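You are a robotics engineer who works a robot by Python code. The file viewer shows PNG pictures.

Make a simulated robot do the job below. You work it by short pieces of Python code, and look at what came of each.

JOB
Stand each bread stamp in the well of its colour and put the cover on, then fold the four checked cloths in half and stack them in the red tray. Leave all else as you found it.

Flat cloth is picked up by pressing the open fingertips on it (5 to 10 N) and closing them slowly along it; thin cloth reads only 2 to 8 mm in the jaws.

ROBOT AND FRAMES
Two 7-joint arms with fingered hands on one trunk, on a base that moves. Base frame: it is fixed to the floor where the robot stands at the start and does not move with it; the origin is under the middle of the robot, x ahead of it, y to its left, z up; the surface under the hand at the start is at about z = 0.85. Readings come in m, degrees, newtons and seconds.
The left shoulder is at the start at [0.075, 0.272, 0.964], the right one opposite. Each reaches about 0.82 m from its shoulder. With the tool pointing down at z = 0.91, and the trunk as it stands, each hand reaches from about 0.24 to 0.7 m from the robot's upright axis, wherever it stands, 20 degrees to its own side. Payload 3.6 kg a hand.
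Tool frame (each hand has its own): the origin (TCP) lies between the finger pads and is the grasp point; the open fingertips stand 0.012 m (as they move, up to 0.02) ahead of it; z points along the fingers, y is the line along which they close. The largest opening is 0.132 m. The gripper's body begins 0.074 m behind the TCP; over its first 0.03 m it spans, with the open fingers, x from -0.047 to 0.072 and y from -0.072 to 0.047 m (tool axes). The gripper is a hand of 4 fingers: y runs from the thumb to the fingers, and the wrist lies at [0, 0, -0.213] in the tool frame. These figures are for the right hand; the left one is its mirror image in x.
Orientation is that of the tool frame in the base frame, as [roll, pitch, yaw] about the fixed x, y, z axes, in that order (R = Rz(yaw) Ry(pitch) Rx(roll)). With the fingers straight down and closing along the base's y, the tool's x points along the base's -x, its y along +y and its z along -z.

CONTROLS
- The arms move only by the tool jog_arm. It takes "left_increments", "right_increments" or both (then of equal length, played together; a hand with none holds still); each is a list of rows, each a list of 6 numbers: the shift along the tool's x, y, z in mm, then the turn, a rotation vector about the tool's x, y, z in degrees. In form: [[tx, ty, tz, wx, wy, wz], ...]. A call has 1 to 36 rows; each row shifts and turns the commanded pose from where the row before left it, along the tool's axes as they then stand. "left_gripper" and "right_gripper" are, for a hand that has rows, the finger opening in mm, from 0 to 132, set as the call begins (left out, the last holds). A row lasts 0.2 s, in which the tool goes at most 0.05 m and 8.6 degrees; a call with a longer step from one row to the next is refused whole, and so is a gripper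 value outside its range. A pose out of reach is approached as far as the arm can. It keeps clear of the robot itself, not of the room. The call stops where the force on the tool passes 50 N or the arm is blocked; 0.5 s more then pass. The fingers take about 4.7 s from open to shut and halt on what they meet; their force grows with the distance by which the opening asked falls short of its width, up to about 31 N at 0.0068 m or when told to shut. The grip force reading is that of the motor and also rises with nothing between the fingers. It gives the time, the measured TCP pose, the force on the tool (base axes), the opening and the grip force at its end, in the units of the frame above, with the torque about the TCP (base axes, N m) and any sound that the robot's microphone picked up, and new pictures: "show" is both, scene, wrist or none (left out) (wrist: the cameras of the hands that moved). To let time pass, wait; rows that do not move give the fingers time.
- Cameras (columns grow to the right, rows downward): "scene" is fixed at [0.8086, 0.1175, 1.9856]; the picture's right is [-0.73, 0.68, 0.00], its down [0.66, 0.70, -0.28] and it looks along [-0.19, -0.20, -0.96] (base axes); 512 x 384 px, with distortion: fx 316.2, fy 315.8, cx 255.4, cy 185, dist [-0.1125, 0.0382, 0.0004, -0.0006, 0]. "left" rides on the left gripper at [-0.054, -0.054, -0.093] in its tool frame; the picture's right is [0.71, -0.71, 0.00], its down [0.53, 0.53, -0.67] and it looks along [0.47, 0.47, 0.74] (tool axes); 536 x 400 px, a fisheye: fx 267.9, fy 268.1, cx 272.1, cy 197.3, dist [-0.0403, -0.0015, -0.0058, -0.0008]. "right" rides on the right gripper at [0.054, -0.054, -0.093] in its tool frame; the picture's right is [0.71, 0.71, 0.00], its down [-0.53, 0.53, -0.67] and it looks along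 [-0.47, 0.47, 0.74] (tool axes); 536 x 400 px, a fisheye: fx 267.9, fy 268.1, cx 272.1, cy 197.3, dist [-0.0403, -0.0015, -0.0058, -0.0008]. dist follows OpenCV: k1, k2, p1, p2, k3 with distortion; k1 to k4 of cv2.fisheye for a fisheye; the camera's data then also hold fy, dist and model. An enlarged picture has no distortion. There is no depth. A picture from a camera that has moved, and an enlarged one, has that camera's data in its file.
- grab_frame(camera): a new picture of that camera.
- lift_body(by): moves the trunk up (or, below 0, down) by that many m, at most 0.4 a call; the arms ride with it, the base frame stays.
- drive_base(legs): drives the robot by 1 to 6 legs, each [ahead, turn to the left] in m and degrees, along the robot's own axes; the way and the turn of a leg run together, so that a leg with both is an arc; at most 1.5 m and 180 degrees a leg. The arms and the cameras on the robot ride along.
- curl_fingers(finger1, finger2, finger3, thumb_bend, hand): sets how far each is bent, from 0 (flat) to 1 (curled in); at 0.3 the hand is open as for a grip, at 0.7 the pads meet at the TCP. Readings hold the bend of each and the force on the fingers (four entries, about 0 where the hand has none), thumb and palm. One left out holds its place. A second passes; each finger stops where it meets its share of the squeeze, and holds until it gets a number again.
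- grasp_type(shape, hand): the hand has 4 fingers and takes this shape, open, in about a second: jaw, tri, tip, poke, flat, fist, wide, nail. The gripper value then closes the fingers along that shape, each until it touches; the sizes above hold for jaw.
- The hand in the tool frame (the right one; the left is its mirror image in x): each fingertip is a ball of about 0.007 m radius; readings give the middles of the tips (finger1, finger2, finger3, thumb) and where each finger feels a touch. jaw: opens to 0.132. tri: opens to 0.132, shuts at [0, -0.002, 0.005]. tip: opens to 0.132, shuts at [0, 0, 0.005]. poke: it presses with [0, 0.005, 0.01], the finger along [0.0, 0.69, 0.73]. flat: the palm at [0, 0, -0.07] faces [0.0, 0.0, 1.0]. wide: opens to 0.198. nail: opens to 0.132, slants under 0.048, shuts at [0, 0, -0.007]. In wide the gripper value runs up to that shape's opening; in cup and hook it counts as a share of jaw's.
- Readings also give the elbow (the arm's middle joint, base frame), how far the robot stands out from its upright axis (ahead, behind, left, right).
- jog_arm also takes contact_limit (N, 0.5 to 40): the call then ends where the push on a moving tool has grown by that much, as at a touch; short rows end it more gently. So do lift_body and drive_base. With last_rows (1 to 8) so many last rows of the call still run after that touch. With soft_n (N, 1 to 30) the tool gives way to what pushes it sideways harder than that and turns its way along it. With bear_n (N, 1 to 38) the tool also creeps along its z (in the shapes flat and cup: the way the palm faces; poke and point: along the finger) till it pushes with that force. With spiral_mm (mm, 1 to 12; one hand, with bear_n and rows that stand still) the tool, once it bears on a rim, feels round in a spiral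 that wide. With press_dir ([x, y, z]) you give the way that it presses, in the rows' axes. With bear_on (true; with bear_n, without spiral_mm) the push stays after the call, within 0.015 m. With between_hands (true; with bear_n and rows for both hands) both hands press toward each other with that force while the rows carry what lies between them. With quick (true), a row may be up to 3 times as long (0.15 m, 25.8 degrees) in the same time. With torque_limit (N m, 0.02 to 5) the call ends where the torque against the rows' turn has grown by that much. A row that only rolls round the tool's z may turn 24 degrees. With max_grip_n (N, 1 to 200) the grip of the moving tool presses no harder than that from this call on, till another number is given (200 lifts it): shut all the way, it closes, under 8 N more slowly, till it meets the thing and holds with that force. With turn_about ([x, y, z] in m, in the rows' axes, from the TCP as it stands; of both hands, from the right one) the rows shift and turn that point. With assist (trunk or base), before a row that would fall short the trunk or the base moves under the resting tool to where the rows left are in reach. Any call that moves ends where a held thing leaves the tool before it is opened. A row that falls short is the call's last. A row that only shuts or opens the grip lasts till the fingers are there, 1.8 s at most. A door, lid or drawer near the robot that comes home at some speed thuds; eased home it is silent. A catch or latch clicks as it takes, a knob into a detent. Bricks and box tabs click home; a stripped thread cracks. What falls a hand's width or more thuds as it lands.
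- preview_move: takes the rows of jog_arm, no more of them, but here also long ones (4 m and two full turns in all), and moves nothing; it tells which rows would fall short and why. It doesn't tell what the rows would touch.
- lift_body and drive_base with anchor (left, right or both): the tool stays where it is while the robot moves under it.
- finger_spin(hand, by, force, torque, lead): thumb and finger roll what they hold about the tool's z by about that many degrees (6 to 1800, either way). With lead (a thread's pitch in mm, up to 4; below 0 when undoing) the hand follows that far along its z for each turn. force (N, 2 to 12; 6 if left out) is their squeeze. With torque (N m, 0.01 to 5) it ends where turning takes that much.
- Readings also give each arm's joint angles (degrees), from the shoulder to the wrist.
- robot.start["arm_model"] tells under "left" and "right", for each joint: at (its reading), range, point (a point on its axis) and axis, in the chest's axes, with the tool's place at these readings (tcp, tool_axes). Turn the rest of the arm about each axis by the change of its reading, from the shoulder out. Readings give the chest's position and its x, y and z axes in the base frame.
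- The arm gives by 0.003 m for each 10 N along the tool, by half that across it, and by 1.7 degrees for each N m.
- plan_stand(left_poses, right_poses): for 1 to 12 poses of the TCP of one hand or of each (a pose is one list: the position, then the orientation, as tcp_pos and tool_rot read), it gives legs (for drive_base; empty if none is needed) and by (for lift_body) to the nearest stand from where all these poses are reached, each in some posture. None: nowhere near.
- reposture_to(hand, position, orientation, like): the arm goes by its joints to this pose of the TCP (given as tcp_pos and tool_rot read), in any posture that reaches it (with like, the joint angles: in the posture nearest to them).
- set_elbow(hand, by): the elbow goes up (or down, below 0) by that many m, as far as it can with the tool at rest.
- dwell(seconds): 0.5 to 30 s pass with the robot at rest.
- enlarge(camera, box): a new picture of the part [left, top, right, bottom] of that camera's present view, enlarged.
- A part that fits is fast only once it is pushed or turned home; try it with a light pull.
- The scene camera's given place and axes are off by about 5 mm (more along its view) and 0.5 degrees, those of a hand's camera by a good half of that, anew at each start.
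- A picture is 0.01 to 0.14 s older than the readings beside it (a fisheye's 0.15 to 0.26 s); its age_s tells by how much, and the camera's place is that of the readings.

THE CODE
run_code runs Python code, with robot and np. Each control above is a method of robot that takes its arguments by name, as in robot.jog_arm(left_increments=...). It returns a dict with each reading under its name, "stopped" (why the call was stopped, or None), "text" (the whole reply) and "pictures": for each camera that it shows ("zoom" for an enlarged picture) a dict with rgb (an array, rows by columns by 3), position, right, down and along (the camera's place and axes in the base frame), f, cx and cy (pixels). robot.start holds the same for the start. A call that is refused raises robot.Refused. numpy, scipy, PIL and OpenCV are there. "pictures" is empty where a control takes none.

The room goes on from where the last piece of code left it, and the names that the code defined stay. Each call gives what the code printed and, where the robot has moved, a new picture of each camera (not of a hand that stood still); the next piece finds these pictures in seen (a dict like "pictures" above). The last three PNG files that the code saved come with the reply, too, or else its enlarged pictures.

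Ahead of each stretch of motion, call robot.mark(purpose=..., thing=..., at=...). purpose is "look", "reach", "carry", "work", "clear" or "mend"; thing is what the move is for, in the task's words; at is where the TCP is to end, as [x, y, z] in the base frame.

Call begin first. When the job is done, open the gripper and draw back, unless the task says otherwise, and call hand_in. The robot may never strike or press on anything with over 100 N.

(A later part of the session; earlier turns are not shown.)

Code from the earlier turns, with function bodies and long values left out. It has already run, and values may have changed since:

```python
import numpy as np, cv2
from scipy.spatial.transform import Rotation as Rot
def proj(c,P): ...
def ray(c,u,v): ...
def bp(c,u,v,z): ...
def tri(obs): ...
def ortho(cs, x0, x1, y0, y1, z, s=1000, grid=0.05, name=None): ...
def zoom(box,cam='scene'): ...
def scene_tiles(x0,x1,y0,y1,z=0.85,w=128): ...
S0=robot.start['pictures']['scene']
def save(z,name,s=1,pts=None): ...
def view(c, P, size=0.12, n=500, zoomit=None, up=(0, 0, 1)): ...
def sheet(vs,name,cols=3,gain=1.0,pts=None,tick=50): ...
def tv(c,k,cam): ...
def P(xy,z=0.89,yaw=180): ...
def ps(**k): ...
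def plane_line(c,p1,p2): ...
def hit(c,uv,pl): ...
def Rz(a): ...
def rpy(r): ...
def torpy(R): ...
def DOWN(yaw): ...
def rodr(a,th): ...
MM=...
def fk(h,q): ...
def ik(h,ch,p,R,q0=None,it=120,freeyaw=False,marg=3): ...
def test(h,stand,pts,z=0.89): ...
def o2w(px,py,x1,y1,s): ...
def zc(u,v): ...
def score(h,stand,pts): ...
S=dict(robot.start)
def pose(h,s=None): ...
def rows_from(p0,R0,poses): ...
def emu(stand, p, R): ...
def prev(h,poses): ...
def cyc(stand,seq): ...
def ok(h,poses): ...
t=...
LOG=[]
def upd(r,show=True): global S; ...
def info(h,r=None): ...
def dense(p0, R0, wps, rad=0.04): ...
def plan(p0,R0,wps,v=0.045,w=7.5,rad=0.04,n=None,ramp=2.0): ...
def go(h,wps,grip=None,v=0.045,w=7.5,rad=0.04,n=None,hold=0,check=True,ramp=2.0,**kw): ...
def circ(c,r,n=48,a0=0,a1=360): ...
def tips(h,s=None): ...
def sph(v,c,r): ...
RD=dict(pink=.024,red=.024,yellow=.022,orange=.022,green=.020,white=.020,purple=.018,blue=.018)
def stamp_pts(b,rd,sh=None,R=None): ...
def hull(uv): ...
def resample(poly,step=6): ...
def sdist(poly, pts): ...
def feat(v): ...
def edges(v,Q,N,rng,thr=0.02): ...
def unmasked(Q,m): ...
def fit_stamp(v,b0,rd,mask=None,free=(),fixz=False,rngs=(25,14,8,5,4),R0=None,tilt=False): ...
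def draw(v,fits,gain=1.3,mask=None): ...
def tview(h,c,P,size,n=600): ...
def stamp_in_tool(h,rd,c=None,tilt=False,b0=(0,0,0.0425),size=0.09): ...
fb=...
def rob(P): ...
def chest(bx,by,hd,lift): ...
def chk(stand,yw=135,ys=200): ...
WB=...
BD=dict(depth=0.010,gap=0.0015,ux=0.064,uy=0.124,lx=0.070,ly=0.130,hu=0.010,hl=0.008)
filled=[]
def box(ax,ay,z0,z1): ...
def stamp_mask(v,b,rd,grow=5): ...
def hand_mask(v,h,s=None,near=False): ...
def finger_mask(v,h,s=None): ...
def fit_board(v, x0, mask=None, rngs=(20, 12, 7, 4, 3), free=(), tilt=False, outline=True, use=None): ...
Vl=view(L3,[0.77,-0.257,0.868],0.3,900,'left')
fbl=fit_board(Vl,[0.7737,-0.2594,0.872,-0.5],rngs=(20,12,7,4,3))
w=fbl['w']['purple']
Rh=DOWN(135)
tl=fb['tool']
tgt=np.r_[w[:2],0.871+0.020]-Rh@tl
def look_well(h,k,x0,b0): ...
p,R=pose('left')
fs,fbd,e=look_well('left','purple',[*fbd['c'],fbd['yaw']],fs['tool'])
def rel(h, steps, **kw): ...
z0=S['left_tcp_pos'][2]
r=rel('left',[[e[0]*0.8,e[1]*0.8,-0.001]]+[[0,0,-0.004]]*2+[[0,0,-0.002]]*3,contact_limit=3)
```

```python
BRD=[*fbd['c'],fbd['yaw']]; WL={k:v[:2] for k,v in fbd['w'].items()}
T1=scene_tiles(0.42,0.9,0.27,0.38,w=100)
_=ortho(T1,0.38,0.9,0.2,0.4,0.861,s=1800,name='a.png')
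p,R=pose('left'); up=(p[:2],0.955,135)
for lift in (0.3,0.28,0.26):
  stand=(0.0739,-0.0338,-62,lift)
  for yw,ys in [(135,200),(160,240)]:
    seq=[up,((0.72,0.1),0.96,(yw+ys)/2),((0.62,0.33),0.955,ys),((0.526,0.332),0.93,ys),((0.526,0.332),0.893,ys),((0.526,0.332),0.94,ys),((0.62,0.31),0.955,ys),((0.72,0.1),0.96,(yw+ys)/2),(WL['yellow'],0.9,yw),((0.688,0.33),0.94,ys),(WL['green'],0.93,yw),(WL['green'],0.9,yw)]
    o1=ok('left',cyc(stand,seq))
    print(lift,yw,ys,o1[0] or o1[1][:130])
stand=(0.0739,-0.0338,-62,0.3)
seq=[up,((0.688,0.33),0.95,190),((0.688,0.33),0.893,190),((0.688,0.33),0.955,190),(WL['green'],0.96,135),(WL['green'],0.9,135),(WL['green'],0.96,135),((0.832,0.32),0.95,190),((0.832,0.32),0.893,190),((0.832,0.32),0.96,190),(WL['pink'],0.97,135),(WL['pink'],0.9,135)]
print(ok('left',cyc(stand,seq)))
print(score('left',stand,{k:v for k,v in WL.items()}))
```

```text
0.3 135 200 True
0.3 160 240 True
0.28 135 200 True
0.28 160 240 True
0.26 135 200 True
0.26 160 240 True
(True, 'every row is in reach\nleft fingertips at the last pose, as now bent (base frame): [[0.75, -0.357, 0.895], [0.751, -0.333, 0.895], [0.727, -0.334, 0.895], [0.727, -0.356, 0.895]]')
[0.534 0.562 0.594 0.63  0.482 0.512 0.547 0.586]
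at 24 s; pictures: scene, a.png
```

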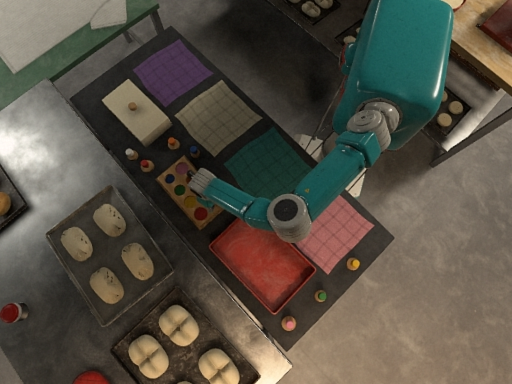

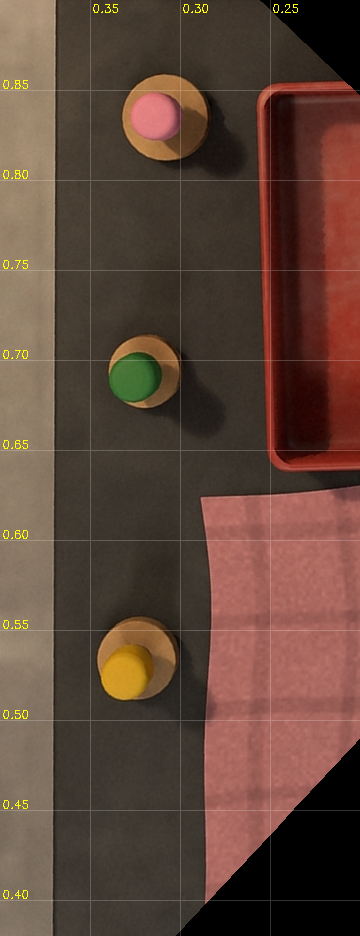

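```python
GT=np.array([0.0003,0.0015,0.0436])
def go(h,wps,grip=None,v=0.045,w=7.5,rad=0.04,n=None,hold=0,pre=0,check=True,ramp=2.0,**kw):
    p,R=pose(h); rows=[[0.]*6]*pre+rows_from(p,R,plan(p,R,wps,v,w,rad,n,ramp))+[[0.]*6]*hold
    if check:
        t=robot.preview_move(**{h+'_increments':rows})['text']
        if 'would fall short' in t: raise RuntimeError(t)
    a={h+'_increments':rows}
    if grip is not None: a[h+'_gripper']=grip
    r=upd(robot.jog_arm(**a,**kw)); info(h); return r
def r3(p): return [round(float(x),3) for x in p]
def look_stamp(h,k,b0):
    c=robot.grab_frame(camera=h)['pictures'][h]
    v=tview(h,c,np.array(b0)+[0,0,0.025],0.11); m=finger_mask(v,h)
    f=fit_stamp(v,np.array(b0,float),RD[k],mask=m,rngs=(30,20,12,8,5,4)); f['v']=v; f['m']=m
    print(k,'base',f['b'].round(4),'vs guess',((f['b']-b0)*1000).round(1),'err',round(f['err'],2),f['n'])
    sheet([draw(v,[f],mask=m)],'a.png',cols=1); return f
p,R=pose('left'); filled.append('purple')
robot.mark(purpose='reach',thing='yellow bread stamp',at=[0.527,0.332,0.895])
r=go('left',[(p+[0,0,0.06],R),([0.71,0.12,0.965],DOWN(170)),([0.61,0.33,0.96],DOWN(200)),([0.527,0.332,0.928],DOWN(200))],grip=50,pre=2,rad=[0.025,0.1,0.08])
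print(S['left_joint angles'])
f=look_stamp('left','yellow',[0.527,0.332,0.852])
```

```text
left t 29.3 pos [0.527, 0.3314, 0.9278] rot [-179.7, -0.3, -160.1] F [0.0, 0.0, -0.1] w 0.0497 gf 0.1 ff [0.0, 0.1, 0.0, 0.0, 0.0, 0.1] stopped None
[45.3, 144.9, -144.1, 122.4, -34.5, 10.7, -93.0]
yellow base [0.5246 0.3296 0.8537] vs guess [-2.4 -2.4  1.7] err 0.01 (92, 79)
at 29 s; pictures: scene, left, a.png
```

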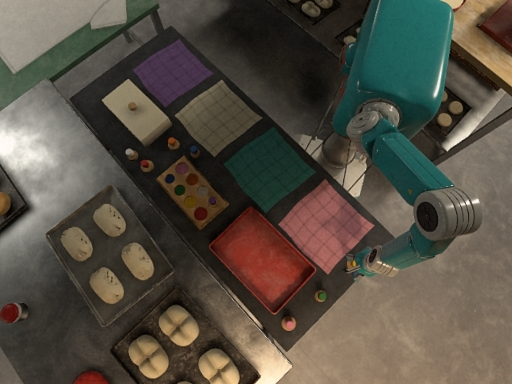

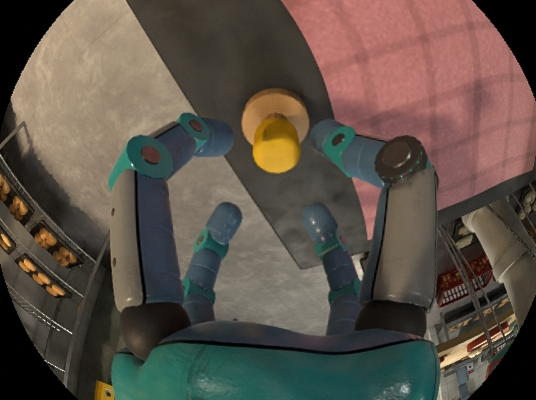

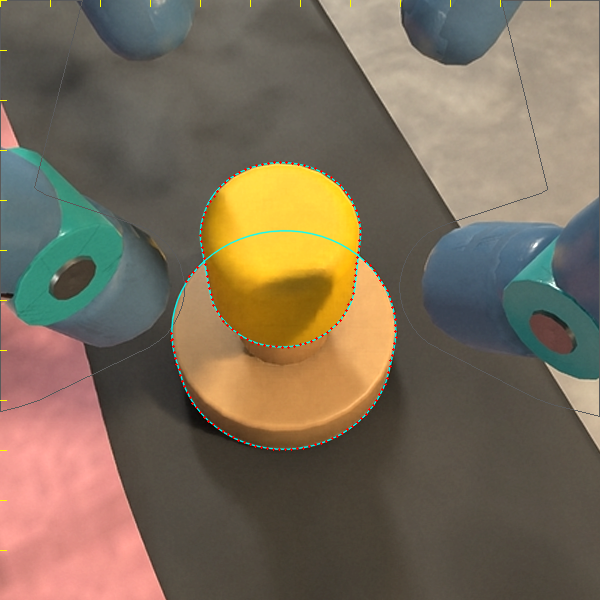

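```python
def grasp(h,k,f,yaw=None):
    p,R=pose(h); t=f['b']-R@GT
    go(h,[([t[0],t[1],p[2]-0.012],R),(t,R)],v=0.018,rad=0.01,ramp=1)
    d=np.array(S[h+'_tcp_pos'])-t; print('miss',(d*1000).round(1))
    assert np.linalg.norm(d)<0.005
    upd(robot.jog_arm(**{h+'_increments':[[0]*6],h+'_gripper':0},max_grip_n=12)); info(h)
    return stamp_in_tool(h,RD[k],b0=GT)
fb=grasp('left','yellow',f)
print(S['left_joint angles'])
def hover(k,yaw,tl,dz=0.012): return np.r_[WL[k],BRD[2]+dz]-DOWN(yaw)@tl
p,R=pose('left'); t=hover('yellow',135,fb['tool'])
wps=[(p+[0.003,0,0.045],R),([0.62,0.30,0.965],DOWN(200)),([0.73,0.1,0.97],DOWN(170)),([t[0],t[1],0.97],DOWN(135)),(t,DOWN(135))]
pl=plan(p,R,wps,rad=[0.025,0.08,0.1,0.03]); print(len(pl),ok('left',pl))
```

```text
Traceback (most recent call last):
  File "code33", line 9, in <module>
    fb=grasp('left','yellow',f)
  File "code33", line 4, in grasp
    go(h,[([t[0],t[1],p[2]-0.012],R),(t,R)],v=0.018,rad=0.01,ramp=1)
    ~~^^^^^^^^^^^^^^^^^^^^^^^^^^^^^^^^^^^^^^^^^^^^^^^^^^^^^^^^^^^^^^
  File "code32", line 7, in go
    if 'would fall short' in t: raise RuntimeError(t)
                                ^^^^^^^^^^^^^^^^^^^^^
RuntimeError: left hand would fall short: row 2 (row 2: joint 3 at its end (1 is at the shoulder); short by 0.006 m and 0.0 degrees; another posture of the arm reaches the last pose; with assist the robot looks for a place from which the rows are in reach)
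left fingertips at the last pose, as now bent (base frame): [[0.556, 0.34, 0.892], [0.515, 0.358, 0.892], [0.496, 0.318, 0.892], [0.537, 0.299, 0.891]]
at 29 s; pictures: scene
```

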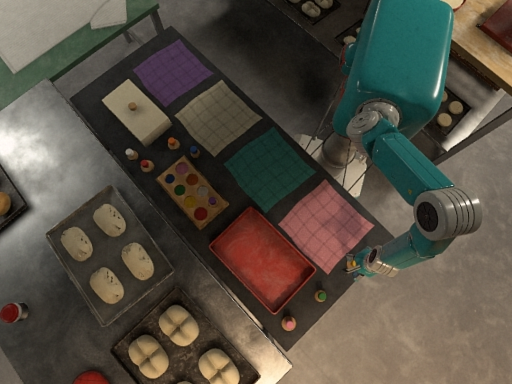

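```python
p,R=pose('left'); t=f['b']-R@GT; print(t)
for v_ in (0.018,0.012,0.008,0.005):
    pl=plan(p,R,[([t[0],t[1],p[2]-0.012],R),(t,R)],v=v_,rad=0.01,ramp=1); o=ok('left',pl); print(v_,len(pl),o[0] or o[1][:140])
    pl=plan(p,R,[(t,R)],v=v_,rad=0.01,ramp=1); o=ok('left',pl); print('  straight',v_,len(pl),o[0] or o[1][:140])
for ax in ([2,0,0],[-2,0,0],[0,2,0],[0,-2,0]):
    R2=Rot.from_rotvec(ax,degrees=True).as_matrix()@R
    pl=plan(p,R,[([t[0],t[1],p[2]-0.012],R2),(t,R2)],v=0.01,rad=0.01,ramp=1); o=ok('left',pl); print(ax,len(pl),o[0] or o[1][:140])
```

```text
[0.52557959 0.32858865 0.89730373]
0.018 3 left hand would fall short: row 2 (row 2: joint 3 at its end (1 is at the shoulder); short by 0.006 m and 0.0 degrees; another posture of th
  straight 0.018 3 left hand would fall short: row 2 (row 2: joint 3 at its end (1 is at the shoulder); short by 0.006 m and 0.0 degrees; another posture of th
0.012 4 left hand would fall short: row 3 (row 3: joint 3 at its end (1 is at the shoulder); short by 0.009 m and 0.0 degrees; another posture of th
  straight 0.012 4 left hand would fall short: row 3 (row 3: joint 3 at its end (1 is at the shoulder); short by 0.009 m and 0.0 degrees; another posture of th
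0.008 5 left hand would fall short: row 5 (row 5: joint 3, 7 at its end (1 is at the shoulder); short by 0.005 m and 0.0 degrees; another posture of
  straight 0.008 5 left hand would fall short: row 5 (row 5: joint 3, 7 at its end (1 is at the shoulder); short by 0.005 m and 0.0 degrees; another posture of
0.005 8 left hand would fall short: row 8 (row 8: joint 3, 7 at its end (1 is at the shoulder); short by 0.004 m and 0.0 degrees; another posture of
  straight 0.005 8 left hand would fall short: row 8 (row 8: joint 3, 7 at its end (1 is at the shoulder); short by 0.004 m and 0.0 degrees; another posture of
[2, 0, 0] 5 True
[-2, 0, 0] 5 left hand would fall short: row 5 (row 5: joint 3, 7 at its end (1 is at the shoulder); short by 0.006 m and 0.0 degrees; another posture of
[0, 2, 0] 5 True
[0, -2, 0] 5 left hand would fall short: row 4 (row 4: joint 3, 7 at its end (1 is at the shoulder); short by 0.009 m and 0.0 degrees; another posture of
at 29 s; pictures: scene
```

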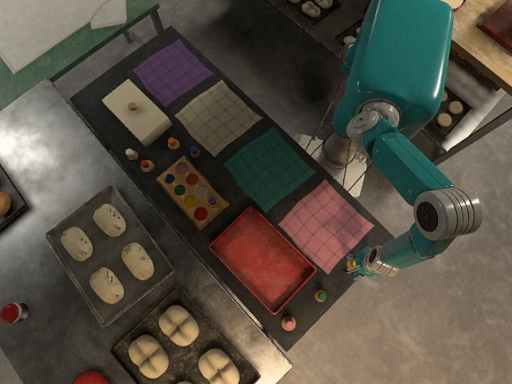

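```python
R2=Rot.from_rotvec([1.6,1.6,0],degrees=True).as_matrix()@R
t=f['b']+[0,0,0.038]-R2@np.array([GT[0],GT[1],0.0056])
go('left',[([t[0],t[1],p[2]-0.012],R2),(t,R2)],v=0.01,rad=0.01,ramp=1)
d=np.array(S['left_tcp_pos'])-t; print('miss',(d*1000).round(1),S['left_joint angles'])
assert np.linalg.norm(d)<0.004
upd(robot.jog_arm(left_increments=[[0]*6],left_gripper=0,max_grip_n=12)); info('left')
fb=stamp_in_tool('left',RD['yellow'],b0=GT,tilt=True)
sheet([draw(fb['v'],[fb],mask=fb['m'])],'a.png',cols=1)
def hover(k,yaw,tl,dz=0.012): return np.r_[WL[k],BRD[2]+dz]-DOWN(yaw)@tl
p,R=pose('left'); t=hover('yellow',135,fb['tool'])
wps=[(p+[0.003,0,0.045],R),([0.62,0.30,0.965],DOWN(200)),([0.73,0.1,0.97],DOWN(170)),([t[0],t[1],0.97],DOWN(135)),(t,DOWN(135))]
pl=plan(p,R,wps,rad=[0.025,0.08,0.1,0.03]); print(len(pl),ok('left',pl))
```

```text
left t 31.3 pos [0.526, 0.3294, 0.8975] rot [178.1, -0.8, -160.1] F [0.0, -0.1, -0.1] w 0.0497 gf 0.1 ff [0.1, 0.1, 0.1, 0.0, 0.0, 0.1] stopped None
miss [0.4 1.2 0.3] [42.5, 132.8, -146.9, 121.2, 35.7, 4.4, -157.3]
left t 33.3 pos [0.5262, 0.3291, 0.8975] rot [178.1, -0.8, -160.0] F [-0.1, -0.1, 0.0] w 0.0219 gf 12.0 ff [10.2, 10.1, 9.9, 0.1, 9.8, 0.0] stopped None
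Traceback (most recent call last):
  File "code19", line 67, in fit_stamp
    sol=least_squares(res,x,loss='cauchy',f_scale=max(1,rng/5),x_scale=1e-3,diff_step=None,max_nfev=30); x=sol.x
  File "code19", line 66, in res
    hk,hd=sil(x); return np.r_[sdist(hk,ek),sdist(hd,ed),x[3]*100,x[4]*100]
          ~~~^^^
  File "code19", line 61, in sil
    b,r,s,R=unpack(x); K,D=stamp_pts(b,r,s,R); return hull(proj(v,K)),hull(proj(v,D))
                                                      ~~~~^^^^^^^^^^^
  File "code19", line 14, in hull
    return uv[ConvexHull(uv).vertices]
              ~~~~~~~~~~^^^^
scipy.spatial._qhull.QhullError: QH6013 qhull input error: input is less than 2-dimensional since all points have the same x coordinate 9.06e+05

While executing:  | qhull i Qt
Options selected for Qhull 2020.2.r 2020/08/31:
  run-id 603740979  incidence  Qtriangulate  _pre-merge  _zero-centrum
  _max-width 4.3e+02  Error-roundoff 6.1e-10  _one-merge 3e-09
  _near-inside 1.5e-08  Visible-distance 1.2e-09  U-max-coplanar 1.2e-09
  Width-outside 2.4e-09  _wide-facet 7.3e-09  _maxoutside 3.6e-09
at 33 s; pictures: scene, left, 538_zoom.png
```

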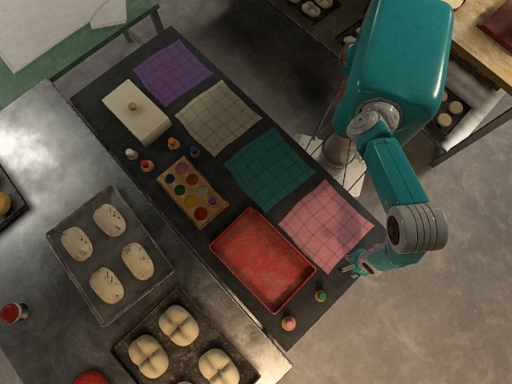

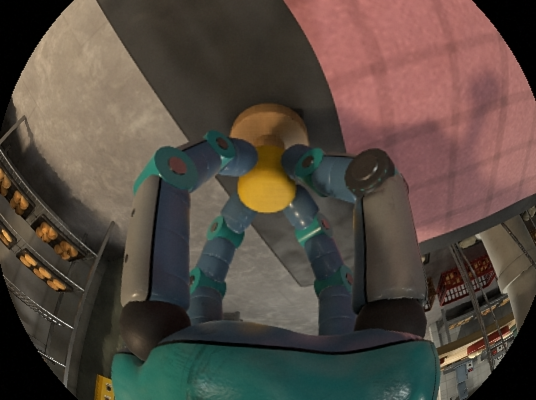

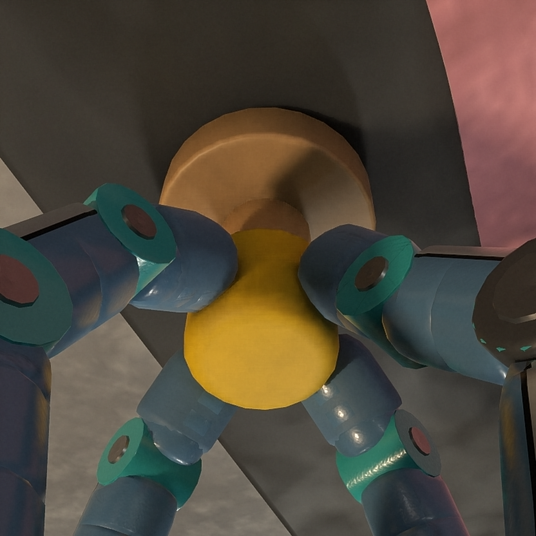

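```python
import scipy.optimize as so
def least_squares(res,x,loss='cauchy',f_scale=1,max_nfev=30,**kw):
    x=np.array(x,float)
    s=so.least_squares(lambda d:res(x+d*1e-3),np.zeros(len(x)),loss=loss,f_scale=f_scale,max_nfev=max_nfev,bounds=(-25,25))
    s.x=x+s.x*1e-3; return s
fb=stamp_in_tool('left',RD['yellow'],b0=GT)
fbt=stamp_in_tool('left',RD['yellow'],b0=GT,tilt=True)
sheet([draw(fb['v'],[fb],mask=fb['m']),draw(fbt['v'],[fbt],mask=fb['m'])],'a.png',cols=2)
def hover(k,Rh,tl,dz=0.012): return np.r_[WL[k],BRD[2]+dz]-Rh@tl
p,R=pose('left'); 
Rh=Rz(-65)@R; t=hover('yellow',Rh,fb['tool'])
wps=[(p+[0.003,0,0.04],R),([0.62,0.30,0.965],R),([0.73,0.1,0.97],Rz(-30)@R),([t[0],t[1],0.97],Rh),(t,Rh)]
pl=plan(p,R,wps,rad=[0.025,0.08,0.1,0.03]); print(len(pl),ok('left',pl))
```

```text
stamp base [0.527  0.3313 0.8553] in tool [-2.1  0.3 42.2] err 0.47 (69, 61) up [0. 0. 1.]
stamp base [0.5271 0.3313 0.855 ] in tool [-2.1  0.4 42.5] err 0.42 (70, 61) up [-0.008  0.002  1.   ]
19 (False, 'left hand would fall short: row 15, 16, 17, 18, 19 (row 15: joint 1, 2 at its end (1 is at the shoulder); short by 0.019 m and 2.0 degrees; another posture of the arm reaches the last pose; with assist the robot looks for a place from which the rows are in reach)\nleft fingertips at the last pose, as now bent (base frame): [[0.811, -0.239, 0.919], [0.811, -0.213, 0.919], [0.787, -0.215, 0.918], [0.787, -0.237, 0.919]]')
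at 33 s; pictures: scene, a.png
```

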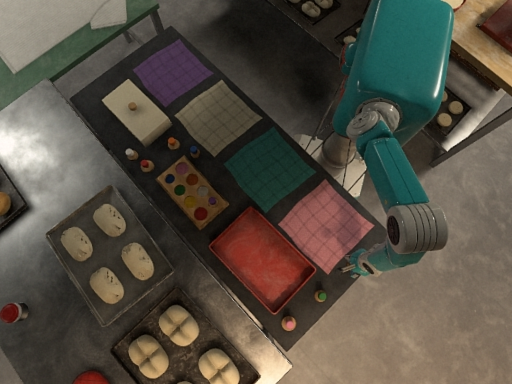

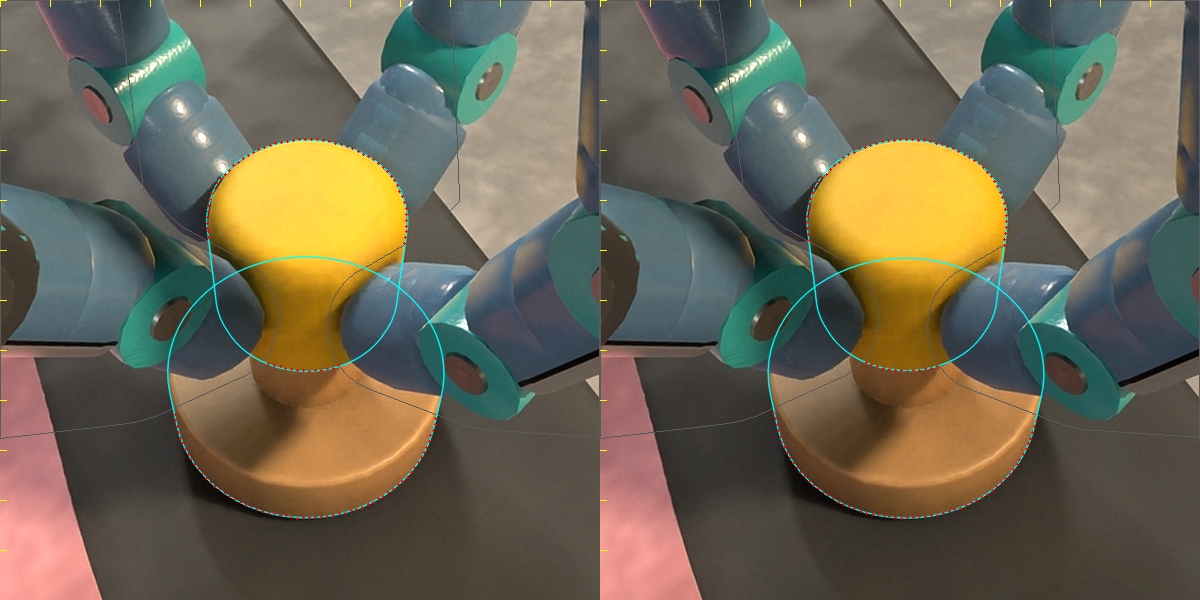

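```python
p,R=pose('left'); good=[]
for dyaw in (-65,-40,-20):
  Rh=Rz(dyaw)@R; t=hover('yellow',Rh,fb['tool'])
  for name,mid in [('A',[(p+[0.0,0,0.06],R),([0.61,0.33,0.97],R),([0.71,0.12,0.97],Rz(dyaw/2)@R)]),
                 ('B',[(p+[0.0,0,0.09],R),([0.65,0.30,1.0],R),([0.76,0.1,0.99],Rz(dyaw/2)@R)]),
                 ('C',[(p+[0.0,0,0.04],DOWN(200)),([0.61,0.33,0.965],DOWN(200)),([0.71,0.12,0.965],Rz(dyaw/2)@R)]),
                 ('D',[(p+[0.0,0,0.04],R),([0.68,0.33,0.965],R),([0.82,0.1,0.965],Rz(dyaw/2)@R)]),
                 ('E',[(p+[0.0,0,0.04],R),([0.62,0.22,0.965],R),([0.68,0.05,0.965],Rz(dyaw/2)@R)])]:
    wps=mid+[([t[0],t[1],0.97],Rh),(t,Rh)]
    pl=plan(p,R,wps,rad=[0.025,0.08,0.1,0.03]); o=ok('left',pl); print(dyaw,name,len(pl),o[0] or o[1][26:140])
    if o[0]: good.append((dyaw,name,wps))
```

```text
-65 A 19 : row 15, 16, 17, 18, 19 (row 15: joint 1, 2 at its end (1 is at the shoulder); short by 0.008 m and 1.0 degrees; 
-65 B 20 : row 16, 17, 18, 19, 20 (row 16: joint 1, 2 at its end (1 is at the shoulder); short by 0.017 m and 2.0 degrees; 
-65 C 19 : row 15, 16, 17, 18, 19 (row 15: joint 1, 2 at its end (1 is at the shoulder); short by 0.012 m and 1.0 degrees; 
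-65 D 20 : row 15, 16, 17, 18, 19, 20 (row 15: joint 1, 2 at its end (1 is at the shoulder); short by 0.023 m and 2.0 degre
-65 E 18 : row 14, 15, 16, 17, 18 (row 14: joint 1, 2 at its end (1 is at the shoulder); short by 0.005 m and 0.0 degrees; 
-40 A 19 : row 15, 16, 17, 18, 19 (row 15: joint 1, 2 at its end (1 is at the shoulder); short by 0.011 m and 1.0 degrees; 
-40 B 20 : row 16, 17, 18, 19, 20 (row 16: joint 1, 2 at its end (1 is at the shoulder); short by 0.018 m and 1.0 degrees; 
-40 C 19 : row 15, 16, 17, 18, 19 (row 15: joint 1, 2 at its end (1 is at the shoulder); short by 0.015 m and 1.0 degrees; 
-40 D 20 : row 15, 16, 17, 18, 19, 20 (row 15: joint 1, 2 at its end (1 is at the shoulder); short by 0.032 m and 2.0 degre
-40 E 18 : row 14, 15, 16, 17, 18 (row 14: joint 1, 2 at its end (1 is at the shoulder); short by 0.006 m and 0.0 degrees; 
-20 A 19 : row 15, 16, 17, 18, 19 (row 15: joint 1, 2 at its end (1 is at the shoulder); short by 0.012 m and 0.0 degrees; 
-20 B 20 : row 16, 17, 18, 19, 20 (row 16: joint 1, 2 at its end (1 is at the shoulder); short by 0.02 m and 1.0 degrees; a
-20 C 19 : row 15, 16, 17, 18, 19 (row 15: joint 1, 2 at its end (1 is at the shoulder); short by 0.018 m and 0.0 degrees; 
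-20 D 20 : row 15, 16, 17, 18, 19, 20 (row 15: joint 1, 2 at its end (1 is at the shoulder); short by 0.034 m and 1.0 degre
-20 E 18 : row 14, 15, 16, 17, 18 (row 14: joint 1, 2 at its end (1 is at the shoulder); short by 0.008 m and 0.0 degrees;
at 33 s; pictures: scene
```

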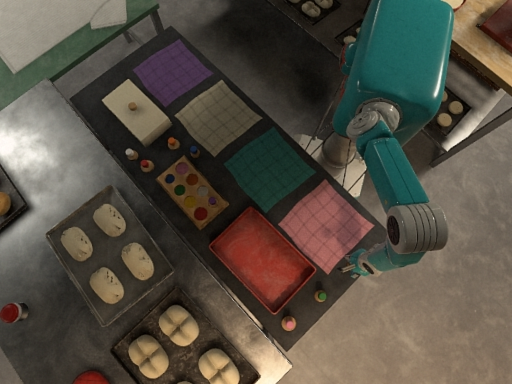

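```python
Rh=Rz(-65)@R; t=hover('yellow',Rh,fb['tool'])
def lean(v): return Rot.from_rotvec([*v,0],degrees=True).as_matrix()
good=[]
for ln in [(0,0),(10,0),(-10,0),(0,10),(0,-10),(7,7),(-7,-7),(7,-7),(-7,7)]:
    wps=[(p+[0.0,0,0.05],R),([0.61,0.32,0.975],lean(ln)@R),([0.73,0.1,0.975],lean(ln)@Rz(-30)@R),([t[0],t[1],0.97],Rh),(t,Rh)]
    for v_ in (0.045,0.025):
        pl=plan(p,R,wps,v=v_,rad=[0.025,0.08,0.1,0.03]); o=ok('left',pl); print(ln,len(pl),o[0] or o[1][26:140])
        if o[0]: good.append((ln,v_,wps))
print([l['left_joint angles'] for l in LOG[-9:-3]])
```

```text
(0, 0) 19 : row 15, 16, 17, 18, 19 (row 15: joint 1, 2 at its end (1 is at the shoulder); short by 0.015 m and 1.0 degrees; 
(0, 0) 32 : row 26, 27, 28, 29, 30, 31, 32 (row 26: joint 1, 2 at its end (1 is at the shoulder); short by 0.018 m and 2.0 d
(10, 0) 19 : row 15, 16, 17, 18, 19 (row 15: joint 1, 2 at its end (1 is at the shoulder); short by 0.023 m and 2.0 degrees; 
(10, 0) 32 : row 26, 27, 28, 29, 30, 31, 32 (row 26: joint 1, 2 at its end (1 is at the shoulder); short by 0.026 m and 3.0 d
(-10, 0) 19 : row 15, 16, 17, 18, 19 (row 15: joint 1, 2 at its end (1 is at the shoulder); short by 0.009 m and 1.0 degrees; 
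(-10, 0) 32 : row 26, 27, 28, 29, 30, 31, 32 (row 26: joint 1, 2 at its end (1 is at the shoulder); short by 0.012 m and 1.0 d
(0, 10) 19 : row 15, 16, 17, 18, 19 (row 15: joint 1, 2 at its end (1 is at the shoulder); short by 0.032 m and 3.0 degrees; 
(0, 10) 32 : row 25, 26, 27, 28, 29, 30, 31, 32 (row 25: joint 1, 2 at its end (1 is at the shoulder); short by 0.011 m and 1
(0, -10) 19 : row 15, 16, 17, 18, 19 (row 15: joint 1, 2 at its end (1 is at the shoulder); short by 0.005 m and 0.0 degrees; 
(0, -10) 32 : row 26, 27, 28, 29, 30, 31, 32 (row 26: joint 1, 2 at its end (1 is at the shoulder); short by 0.007 m and 1.0 d
(7, 7) 19 : row 15, 16, 17, 18, 19 (row 15: joint 1, 2 at its end (1 is at the shoulder); short by 0.034 m and 4.0 degrees; 
(7, 7) 32 : row 25, 26, 27, 28, 29, 30, 31, 32 (row 25: joint 1, 2 at its end (1 is at the shoulder); short by 0.012 m and 1
(-7, -7) 19 : row 16, 17, 18, 19 (row 16: joint 1, 2 at its end (1 is at the shoulder); short by 0.045 m and 5.0 degrees; anot
(-7, -7) 32 : row 26, 27, 28, 29, 30, 31, 32 (row 26: joint 1, 2 at its end (1 is at the shoulder); short by 0.005 m and 1.0 d
(7, -7) 19 : row 15, 16, 17, 18, 19 (row 15: joint 1, 2 at its end (1 is at the shoulder); short by 0.012 m and 1.0 degrees; 
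(7, -7) 32 : row 26, 27, 28, 29, 30, 31, 32 (row 26: joint 1, 2 at its end (1 is at the shoulder); short by 0.014 m and 1.0 d
(-7, 7) 19 : row 15, 16, 17, 18, 19 (row 15: joint 1, 2 at its end (1 is at the shoulder); short by 0.021 m and 2.0 degrees; 
(-7, 7) 32 : row 26, 27, 28, 29, 30, 31, 32 (row 26: joint 1, 2 at its end (1 is at the shoulder); short by 0.024 m and 3.0 d
[[88.6, 78.8, -63.9, 101.5, -72.5, 102.0, -35.1], [88.7, 78.7, -63.8, 101.7, -72.5, 102.0, -34.8], [88.7, 78.7, -63.8, 101.7, -72.5, 101.9, -34.8], [57.0, 84.7, -75.5, 87.6, -84.8, 67.7, -58.3], [55.4, 83.8, -76.0, 88.0, -85.9, 65.6, -57.3], [54.4, 83.0, -76.3, 87.2, -86.4, 64.4, -57.6]]
at 33 s; pictures: scene
```

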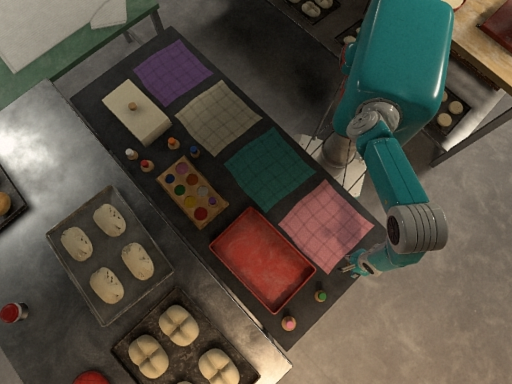

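```python
def curch(): return np.array(S['chest position']),np.array(S['chest axes']).T
def jpath(h,q0,q1,n=11):
    cp,cR=curch()
    for u in np.linspace(0,1,n):
        t_,R_,ax,pt=fk(h,np.array(q0)+(np.array(q1)-np.array(q0))*u); R_=cR@R_
        print(round(u,1),(cR@t_+cp).round(3),'tilt',round(np.degrees(np.arccos(-R_[2,2]))),'elbow',(cR@pt[3]+cp).round(2))
robot.mark(purpose='carry',thing='yellow bread stamp',at=r3(hover('yellow',Rh,fb['tool'],-0.009)))
go('left',[(p+[0,0,0.05],R),([0.58,0.30,1.0],R)],v=0.03,rad=0.03)
q0=S['left_joint angles']; print(q0)
tt=np.r_[t[:2],0.99]
q1,e_,el,_=ik('left',curch(),tt,Rh,q0=[60,70,-76,65,-85,70,-57]); print(q1.round(1),e_)
jpath('left',q0,q1)
```

```text
left t 35.3 pos [0.5801, 0.3001, 0.9995] rot [177.9, -0.8, -160.2] F [-0.1, -0.1, -0.3] w 0.0219 gf 12.3 ff [10.2, 10.1, 9.6, 0.1, 9.8, 0.1] stopped None
[-3.8, 143.2, -103.1, 124.9, 26.5, 22.0, -134.7]
[ 67.6  72.8 -74.7  62.8 -83.8  80.8 -69.3] 8.877242533874586e-05
0.0 [0.579 0.3   1.001] tilt 2 elbow [0.52 0.17 1.47]
0.1 [0.601 0.252 0.966] tilt 10 elbow [0.54 0.2  1.44]
0.2 [0.618 0.202 0.939] tilt 18 elbow [0.56 0.21 1.41]
0.3 [0.634 0.152 0.919] tilt 25 elbow [0.58 0.22 1.38]
0.4 [0.652 0.104 0.905] tilt 28 elbow [0.6  0.22 1.34]
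0.5 [0.673 0.054 0.896] tilt 29 elbow [0.62 0.2  1.31]
0.6 [0.697 0.003 0.894] tilt 26 elbow [0.63 0.17 1.29]
0.7 [ 0.725 -0.052  0.9  ] tilt 22 elbow [0.64 0.14 1.27]
0.8 [ 0.753 -0.11   0.918] tilt 15 elbow [0.65 0.1  1.25]
0.9 [ 0.778 -0.169  0.948] tilt 8 elbow [0.65 0.06 1.25]
1.0 [ 0.798 -0.226  0.99 ] tilt 2 elbow [0.65 0.01 1.25]
at 35 s; pictures: scene, left
```

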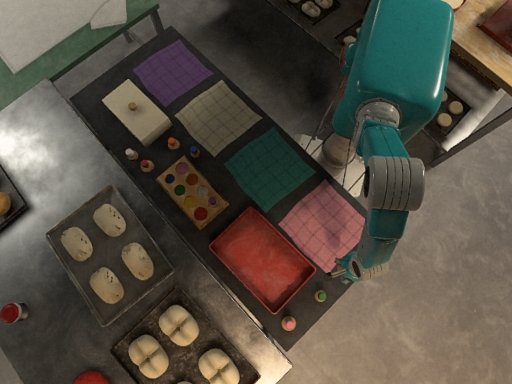

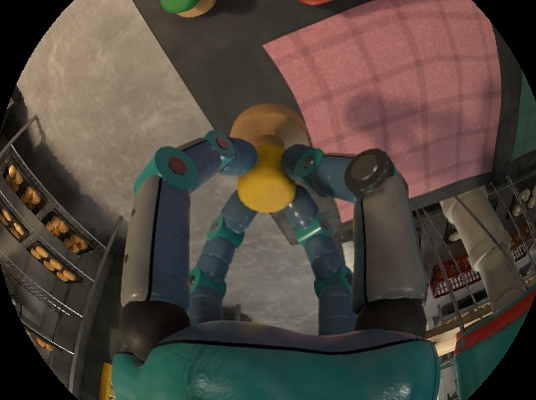

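```python
q0=np.array(S['left_joint angles']); cp,cR=curch(); p,R=pose('left')
def jstats(h,q0,q1,n=15):
    P_=[];T_=[]
    for u in np.linspace(0,1,n):
        t_,R_,ax,pt=fk(h,q0+(q1-q0)*u); R_=cR@R_; P_.append(cR@t_+cp); T_.append(np.degrees(np.arccos(-R_[2,2])))
    P_=np.array(P_); return P_[:,2].min(),max(T_),np.linalg.norm(np.diff(P_,axis=0),axis=1).sum()
sh=cR@MM['left']['p'][1]+cp
cands=[]
for xy in [(0.66,0.2),(0.70,0.1),(0.74,0.0),(0.77,-0.1),tuple(t[:2])]:
  for z in (1.0,1.04):
    for seed in ([20,120,-50,110,-50,50,-60],[40,110,-60,100,-70,60,-60],[60,100,-75,100,-80,75,-55],[30,90,-50,80,-70,55,-70]):
        Rt=Rz(-40 if xy[1]>0 else -65)@R
        q1,e_,el,_=ik('left',(cp,cR),[*xy,z],Rt,q0=seed)
        if e_>1e-3: continue
        d=np.array([xy[0]-sh[0],xy[1]-sh[1],0]); d/=np.linalg.norm(d); side=np.cross(d,el-sh)[2]
        print(np.round(xy,2),z,q1.round(),'elbow out',round(side,3),np.round(jstats('left',q0,q1),3))
```

```text
[0.66 0.2 ] 1.0 [ 19. 142. -89. 122. -46.  28. -89.] elbow out 0.075 [0.991 5.979 0.137]
[0.66 0.2 ] 1.0 [ 32. 142. -96. 122. -58.  34. -81.] elbow out 0.106 [0.99  8.499 0.145]
[0.66 0.2 ] 1.0 [  42.  143. -101.  122.  -65.   39.  -76.] elbow out 0.131 [ 0.991 10.757  0.154]
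[0.66 0.2 ] 1.0 [ 16. 142. -88. 122. -44.  27. -91.] elbow out 0.069 [0.991 5.528 0.136]
[0.7 0.1] 1.0 [ 13. 134. -65. 117. -56.  38. -66.] elbow out 0.115 [ 0.979 11.142  0.245]
[0.7 0.1] 1.0 [ 30. 132. -77. 117. -65.  45. -60.] elbow out 0.144 [ 0.976 14.961  0.256]
[0.7 0.1] 1.0 [ 49. 131. -90. 118. -72.  51. -57.] elbow out 0.168 [ 0.975 18.599  0.267]
[0.7 0.1] 1.0 [ 14. 134. -66. 117. -57.  39. -65.] elbow out 0.118 [ 0.979 11.539  0.246]
[0.7 0.1] 1.04 [ 17. 139. -65. 117. -51.  44. -70.] elbow out 0.121 [ 0.991 11.67   0.252]
[0.7 0.1] 1.04 [ 34. 136. -75. 118. -61.  51. -63.] elbow out 0.154 [ 0.988 16.102  0.264]
[0.7 0.1] 1.04 [ 53. 135. -87. 118. -69.  59. -59.] elbow out 0.183 [ 0.987 20.522  0.279]
[0.7 0.1] 1.04 [ 19. 139. -66. 117. -52.  44. -69.] elbow out 0.125 [ 0.991 12.173  0.253]
[0.74 0.  ] 1.0 [ 17. 116. -47. 106. -71.  58. -72.] elbow out 0.174 [ 0.96  20.995  0.367]
[0.74 0.  ] 1.0 [ 36. 115. -64. 107. -74.  60. -71.] elbow out 0.18 [ 0.959 22.755  0.371]
[0.74 0.  ] 1.0 [ 52. 115. -80. 107. -76.  62. -70.] elbow out 0.184 [ 0.957 24.302  0.376]
[0.74 0.  ] 1.0 [ 24. 116. -53. 106. -72.  59. -72.] elbow out 0.177 [ 0.959 21.66   0.369]
[0.74 0.  ] 1.04 [ 19. 121. -46. 106. -66.  62. -75.] elbow out 0.175 [ 0.974 20.959  0.372]
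[0.74 0.  ] 1.04 [ 38. 119. -62. 107. -71.  66. -73.] elbow out 0.186 [ 0.972 23.804  0.379]
[0.74 0.  ] 1.04 [ 56. 118. -77. 108. -74.  68. -72.] elbow out 0.192 [ 0.971 26.023  0.384]
[0.74 0.  ] 1.04 [ 26. 120. -51. 107. -68.  63. -74.] elbow out 0.179 [ 0.973 22.1    0.374]
[ 0.77 -0.1 ] 1.0 [ 31.  92. -38.  91. -88.  82. -65.] elbow out 0.19 [ 0.938 30.898  0.487]
[ 0.77 -0.1 ] 1.0 [ 45.  96. -58.  91. -83.  77. -65.] elbow out 0.184 [ 0.938 29.084  0.48 ]
[ 0.77 -0.1 ] 1.0 [ 59.  97. -75.  92. -80.  73. -66.] elbow out 0.177 [ 0.934 28.549  0.48 ]
[ 0.77 -0.1 ] 1.0 [ 41.  95. -53.  91. -84.  78. -65.] elbow out 0.185 [ 0.938 29.402  0.481]
[ 0.77 -0.1 ] 1.04 [ 33.  94. -35.  91. -86.  88. -65.] elbow out 0.191 [ 0.952 31.959  0.495]
[ 0.77 -0.1 ] 1.04 [ 48.  98. -55.  92. -81.  82. -66.] elbow out 0.186 [ 0.952 30.361  0.488]
[ 0.77 -0.1 ] 1.04 [ 62. 100. -73.  92. -78.  78. -67.] elbow out 0.182 [ 0.95  30.12   0.487]
[ 0.77 -0.1 ] 1.04 [ 44.  97. -50.  92. -82.  83. -66.] elbow out 0.188 [ 0.953 30.586  0.489]
[ 0.8  -0.23] 1.0 [  54.   68.  -45.   63. -101.   94.  -70.] elbow out 0.127 [ 0.907 30.821  0.613]
[ 0.8  -0.23] 1.0 [ 61.  71. -59.  63. -93.  88. -69.] elbow out 0.129 [ 0.904 29.863  0.614]
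[ 0.8  -0.23] 1.0 [ 68.  73. -74.  63. -84.  82. -69.] elbow out 0.126 [ 0.898 29.069  0.618]
[ 0.8  -0.23] 1.0 [ 60.  71. -58.  63. -93.  88. -69.] elbow out 0.129 [ 0.904 29.904  0.614]
[ 0.8  -0.23] 1.04 [  57.   69.  -43.   63. -101.   98.  -70.] elbow out 0.127 [ 0.921 31.91   0.621]
[ 0.8  -0.23] 1.04 [ 64.  73. -57.  63. -92.  93. -69.] elbow out 0.13 [ 0.919 31.098  0.621]
[ 0.8  -0.23] 1.04 [ 71.  75. -72.  64. -84.  87. -69.] elbow out 0.129 [ 0.914 30.403  0.624]
[ 0.8  -0.23] 1.04 [ 64.  73. -57.  64. -93.  93. -69.] elbow out 0.13 [ 0.919 31.116  0.621]
at 35 s; pictures: none, as the robot has not moved
```

```python
Rt=Rz(-45)@R; tp=[0.72,0.05,1.02]
q1,e_,el,_=ik('left',(cp,cR),tp,Rt,q0=[48,124,-82,113,-73,57,-60]); print(q1.round(),jstats('left',q0,q1))
r=upd(robot.reposture_to(hand='left',position=tp,orientation=[float(x) for x in torpy(Rt)],like=[float(x) for x in q1])); info('left'); print(S['left_joint angles'])
t=hover('yellow',Rh,fb['tool'],0.014)
r=go('left',[([t[0],t[1]+0.005,0.975],Rh),(t,Rh)],rad=0.035)
print(S['left_joint angles'])
fs,fbd,e=look_well('left','yellow',BRD,fb['tool'])
```

```text
[ 49. 125. -80. 113. -72.  59. -57.] (np.float64(0.9742961246472845), np.float64(22.077687012973307), np.float64(0.3240118433602337))
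left t 39.5 pos [0.7201, 0.0497, 1.0204] rot [178.0, -1.0, 155.0] F [-0.2, 0.1, -0.2] w 0.0219 gf 12.4 ff [10.4, 11.4, 9.8, 0.0, 10.2, 0.1] stopped None
[50.6, 125.4, -81.1, 113.2, -71.5, 60.0, -56.7]
left t 42.0 pos [0.7964, -0.2266, 0.9271] rot [177.9, -0.8, 134.9] F [-0.1, -0.2, -0.3] w 0.0219 gf 11.3 ff [10.0, 10.5, 9.5, 0.0, 9.7, 0.1] stopped None
[61.7, 68.8, -74.1, 60.0, -85.8, 75.0, -69.8]
stamp base [ 0.7988 -0.2258  0.8843] in tool [-1.7  0.7 42.9] err 0.57 (68, 60) up [0. 0. 1.]
board [ 0.7709 -0.2558  0.8695] yaw -0.95 up [ 0. -0.  1.] err 0.52 {'yellow': 38, 'green': 82, 'blue': 8, 'white': 49, 'orange': 108, 'pink': 18, 'o': 86} {}
well - stamp (mm) [  2.5  -0.6 -14.7]
at 42 s; pictures: scene, left, a.png
```

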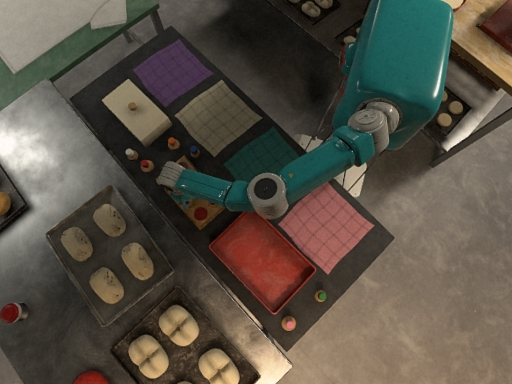

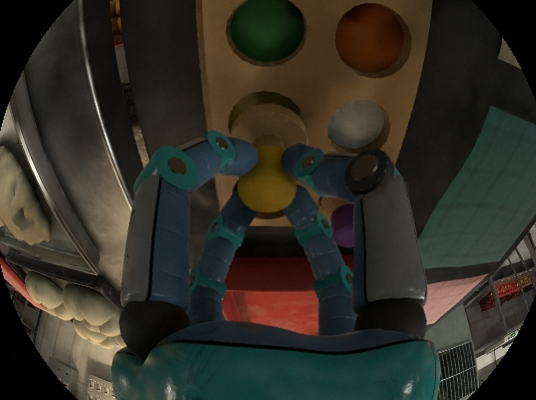

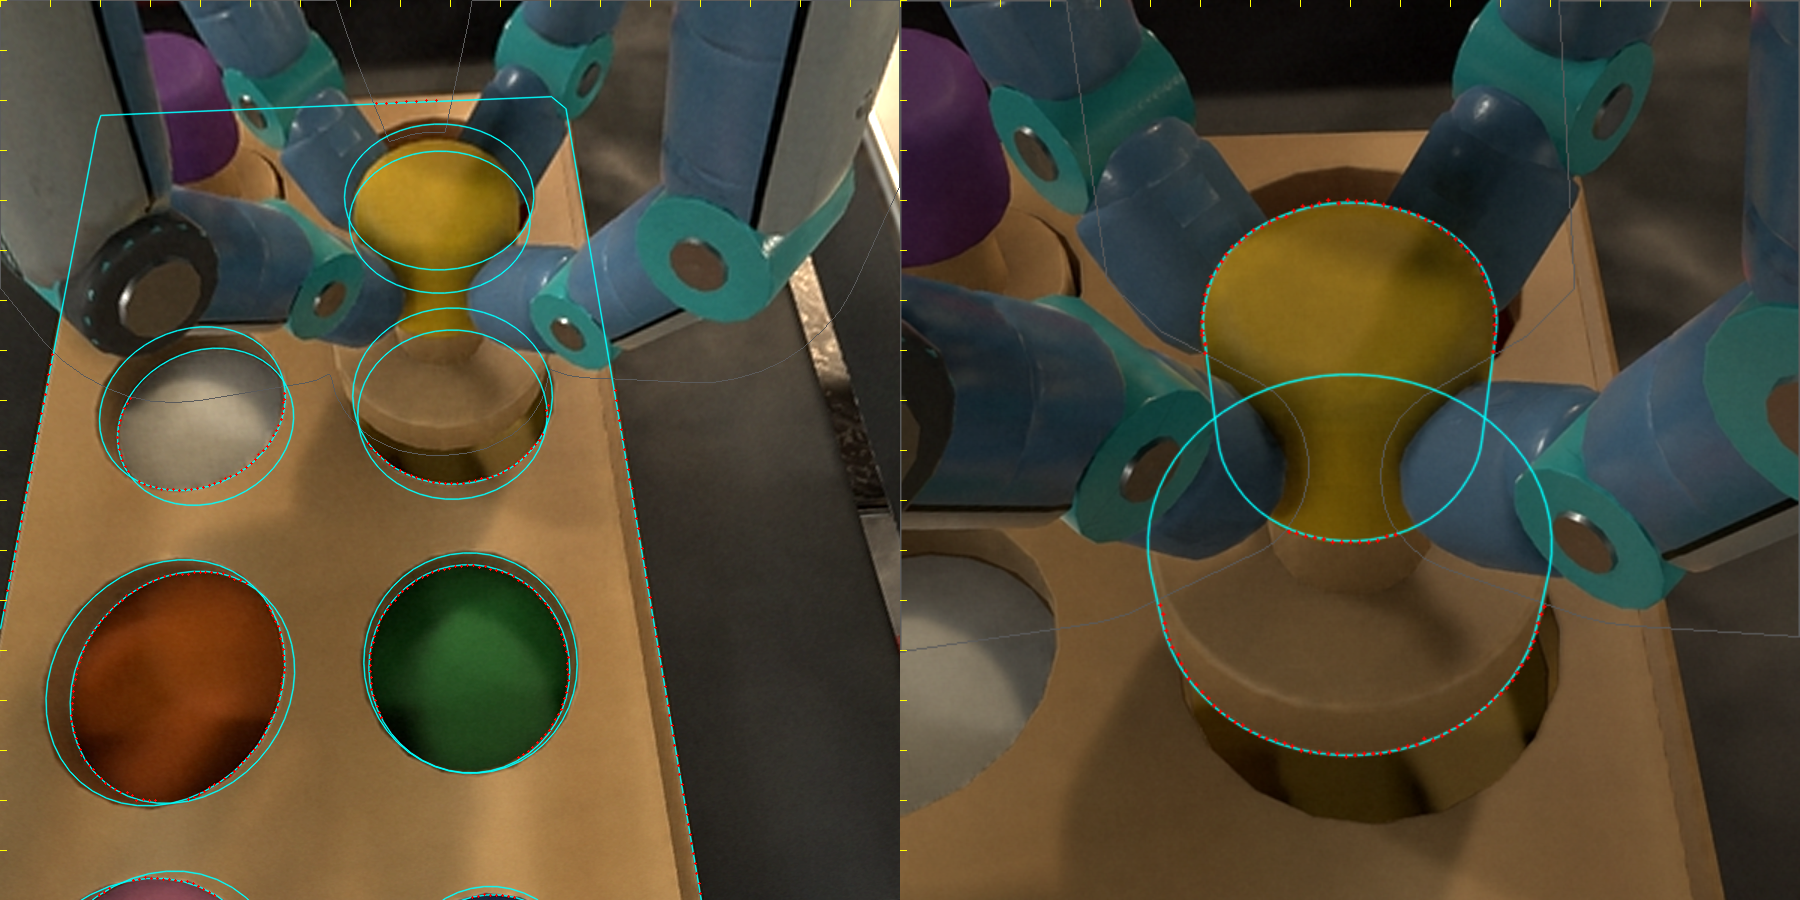

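```python
def insert(h,e):
    z0=S[h+'_tcp_pos'][2]; need=-e[2]+0.009
    steps=[[e[0]/2,e[1]/2,-0.004]]*2; n=int(np.ceil((need-0.002-0.008)/0.005)); d=(need-0.002-0.008)/n
    steps+=[[0,0,-d]]*n+[[0,0,-0.002]]*3
    r=rel(h,steps,contact_limit=3); sunk=z0-S[h+'_tcp_pos'][2]+e[2]
    print('sunk below the rim (mm)',round(sunk*1000,1)); return sunk
sunk=insert('left',e)
```

```text
left t 43.9 pos [0.7995, -0.2273, 0.9058] rot [177.9, -0.7, 134.9] F [0.0, -0.3, -0.2] w 0.0219 gf 12.6 ff [10.2, 10.9, 9.6, 0.0, 10.1, 0.0] stopped stopped in row 7 (left hand): the force on the tool changed by as much as was asked; the commanded pose now lies on the row's line, as far along as the tool got
sunk below the rim (mm) 6.6
at 44 s; pictures: scene, left
```

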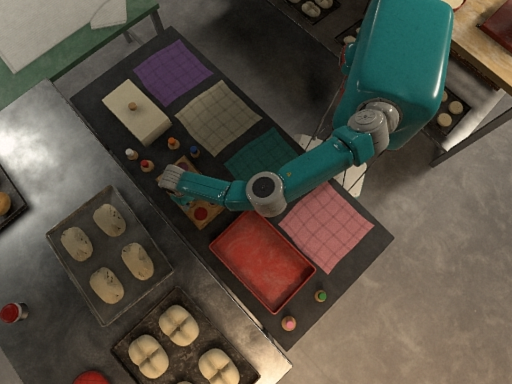

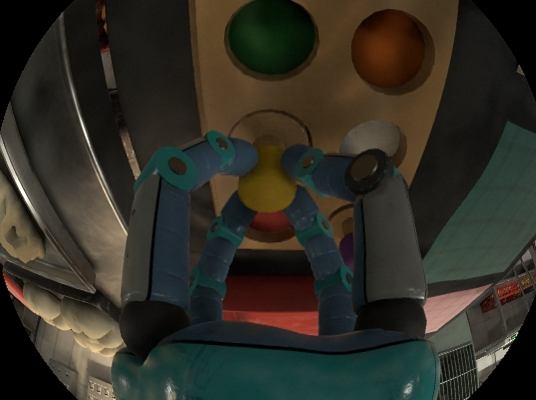

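```python
filled.append('yellow'); BRD=[*fbd['c'],fbd['yaw']]; WL={k:v[:2] for k,v in fbd['w'].items()}
def scene_check(k,xy,rd=None):
    v=view(S0,[*xy,0.875],0.12,400,'scene',up=(1,0,0))
    f=fit_stamp(v,np.array([*xy,0.851]),RD[k],fixz=True,rngs=(14,8,5,4)); print(k,'scene',f['b'].round(4),'err',round(f['err'],2),f['n']); return f,v
fg,vg=scene_check('green',(0.693,0.32))
p,R=pose('left'); g=np.array([0.686,0.327])
out=[(p+[0,0,0.06],R),([0.76,0.1,0.965],DOWN(160)),([*g,0.96],DOWN(180)),([*g,0.928],DOWN(180))]
t=hover('green',DOWN(135),GT,0.014)
back=[([*g,0.895],DOWN(180)),([*g,0.96],DOWN(180)),([0.75,0.05,0.968],DOWN(160)),([t[0],t[1],0.968],DOWN(135)),(t,DOWN(135)),(t-[0,0,0.025],DOWN(135))]
o=ok('left',plan(p,R,out,n=14,rad=[0.025,0.1,0.03])+plan(out[-1][0],out[-1][1],back,n=20,rad=0.02)); print(o)
if o[0] and fg['err']<1 and np.linalg.norm(fg['b'][:2]-[0.693,0.32])<0.004:
    robot.mark(purpose='reach',thing='green bread stamp',at=[0.686,0.327,0.895])
    go('left',out,grip=50,pre=2,rad=[0.025,0.1,0.03]); print(S['left_joint angles'])
    f=look_stamp('left','green',[*g,0.853])
```

```text
green scene [0.6932 0.3199 0.851 ] err 0.5 (50, 56)
(True, 'every row is in reach\nleft fingertips at the last pose, as now bent (base frame): [[0.812, -0.3, 0.898], [0.811, -0.275, 0.898], [0.789, -0.277, 0.897], [0.789, -0.298, 0.898]]')
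left t 49.2 pos [0.6872, 0.3281, 0.9275] rot [-179.8, -0.1, 179.6] F [0.0, 0.0, 0.0] w 0.0505 gf 0.0 ff [0.0, 0.0, 0.0, 0.1, 0.1, 0.0] stopped None
[54.1, 131.9, -134.8, 95.2, -32.0, 30.6, -103.4]
green base [0.685  0.3277 0.8531] vs guess [-1.   0.7  0.1] err 0.03 (92, 77)
at 49 s; pictures: scene, left, a.png
```

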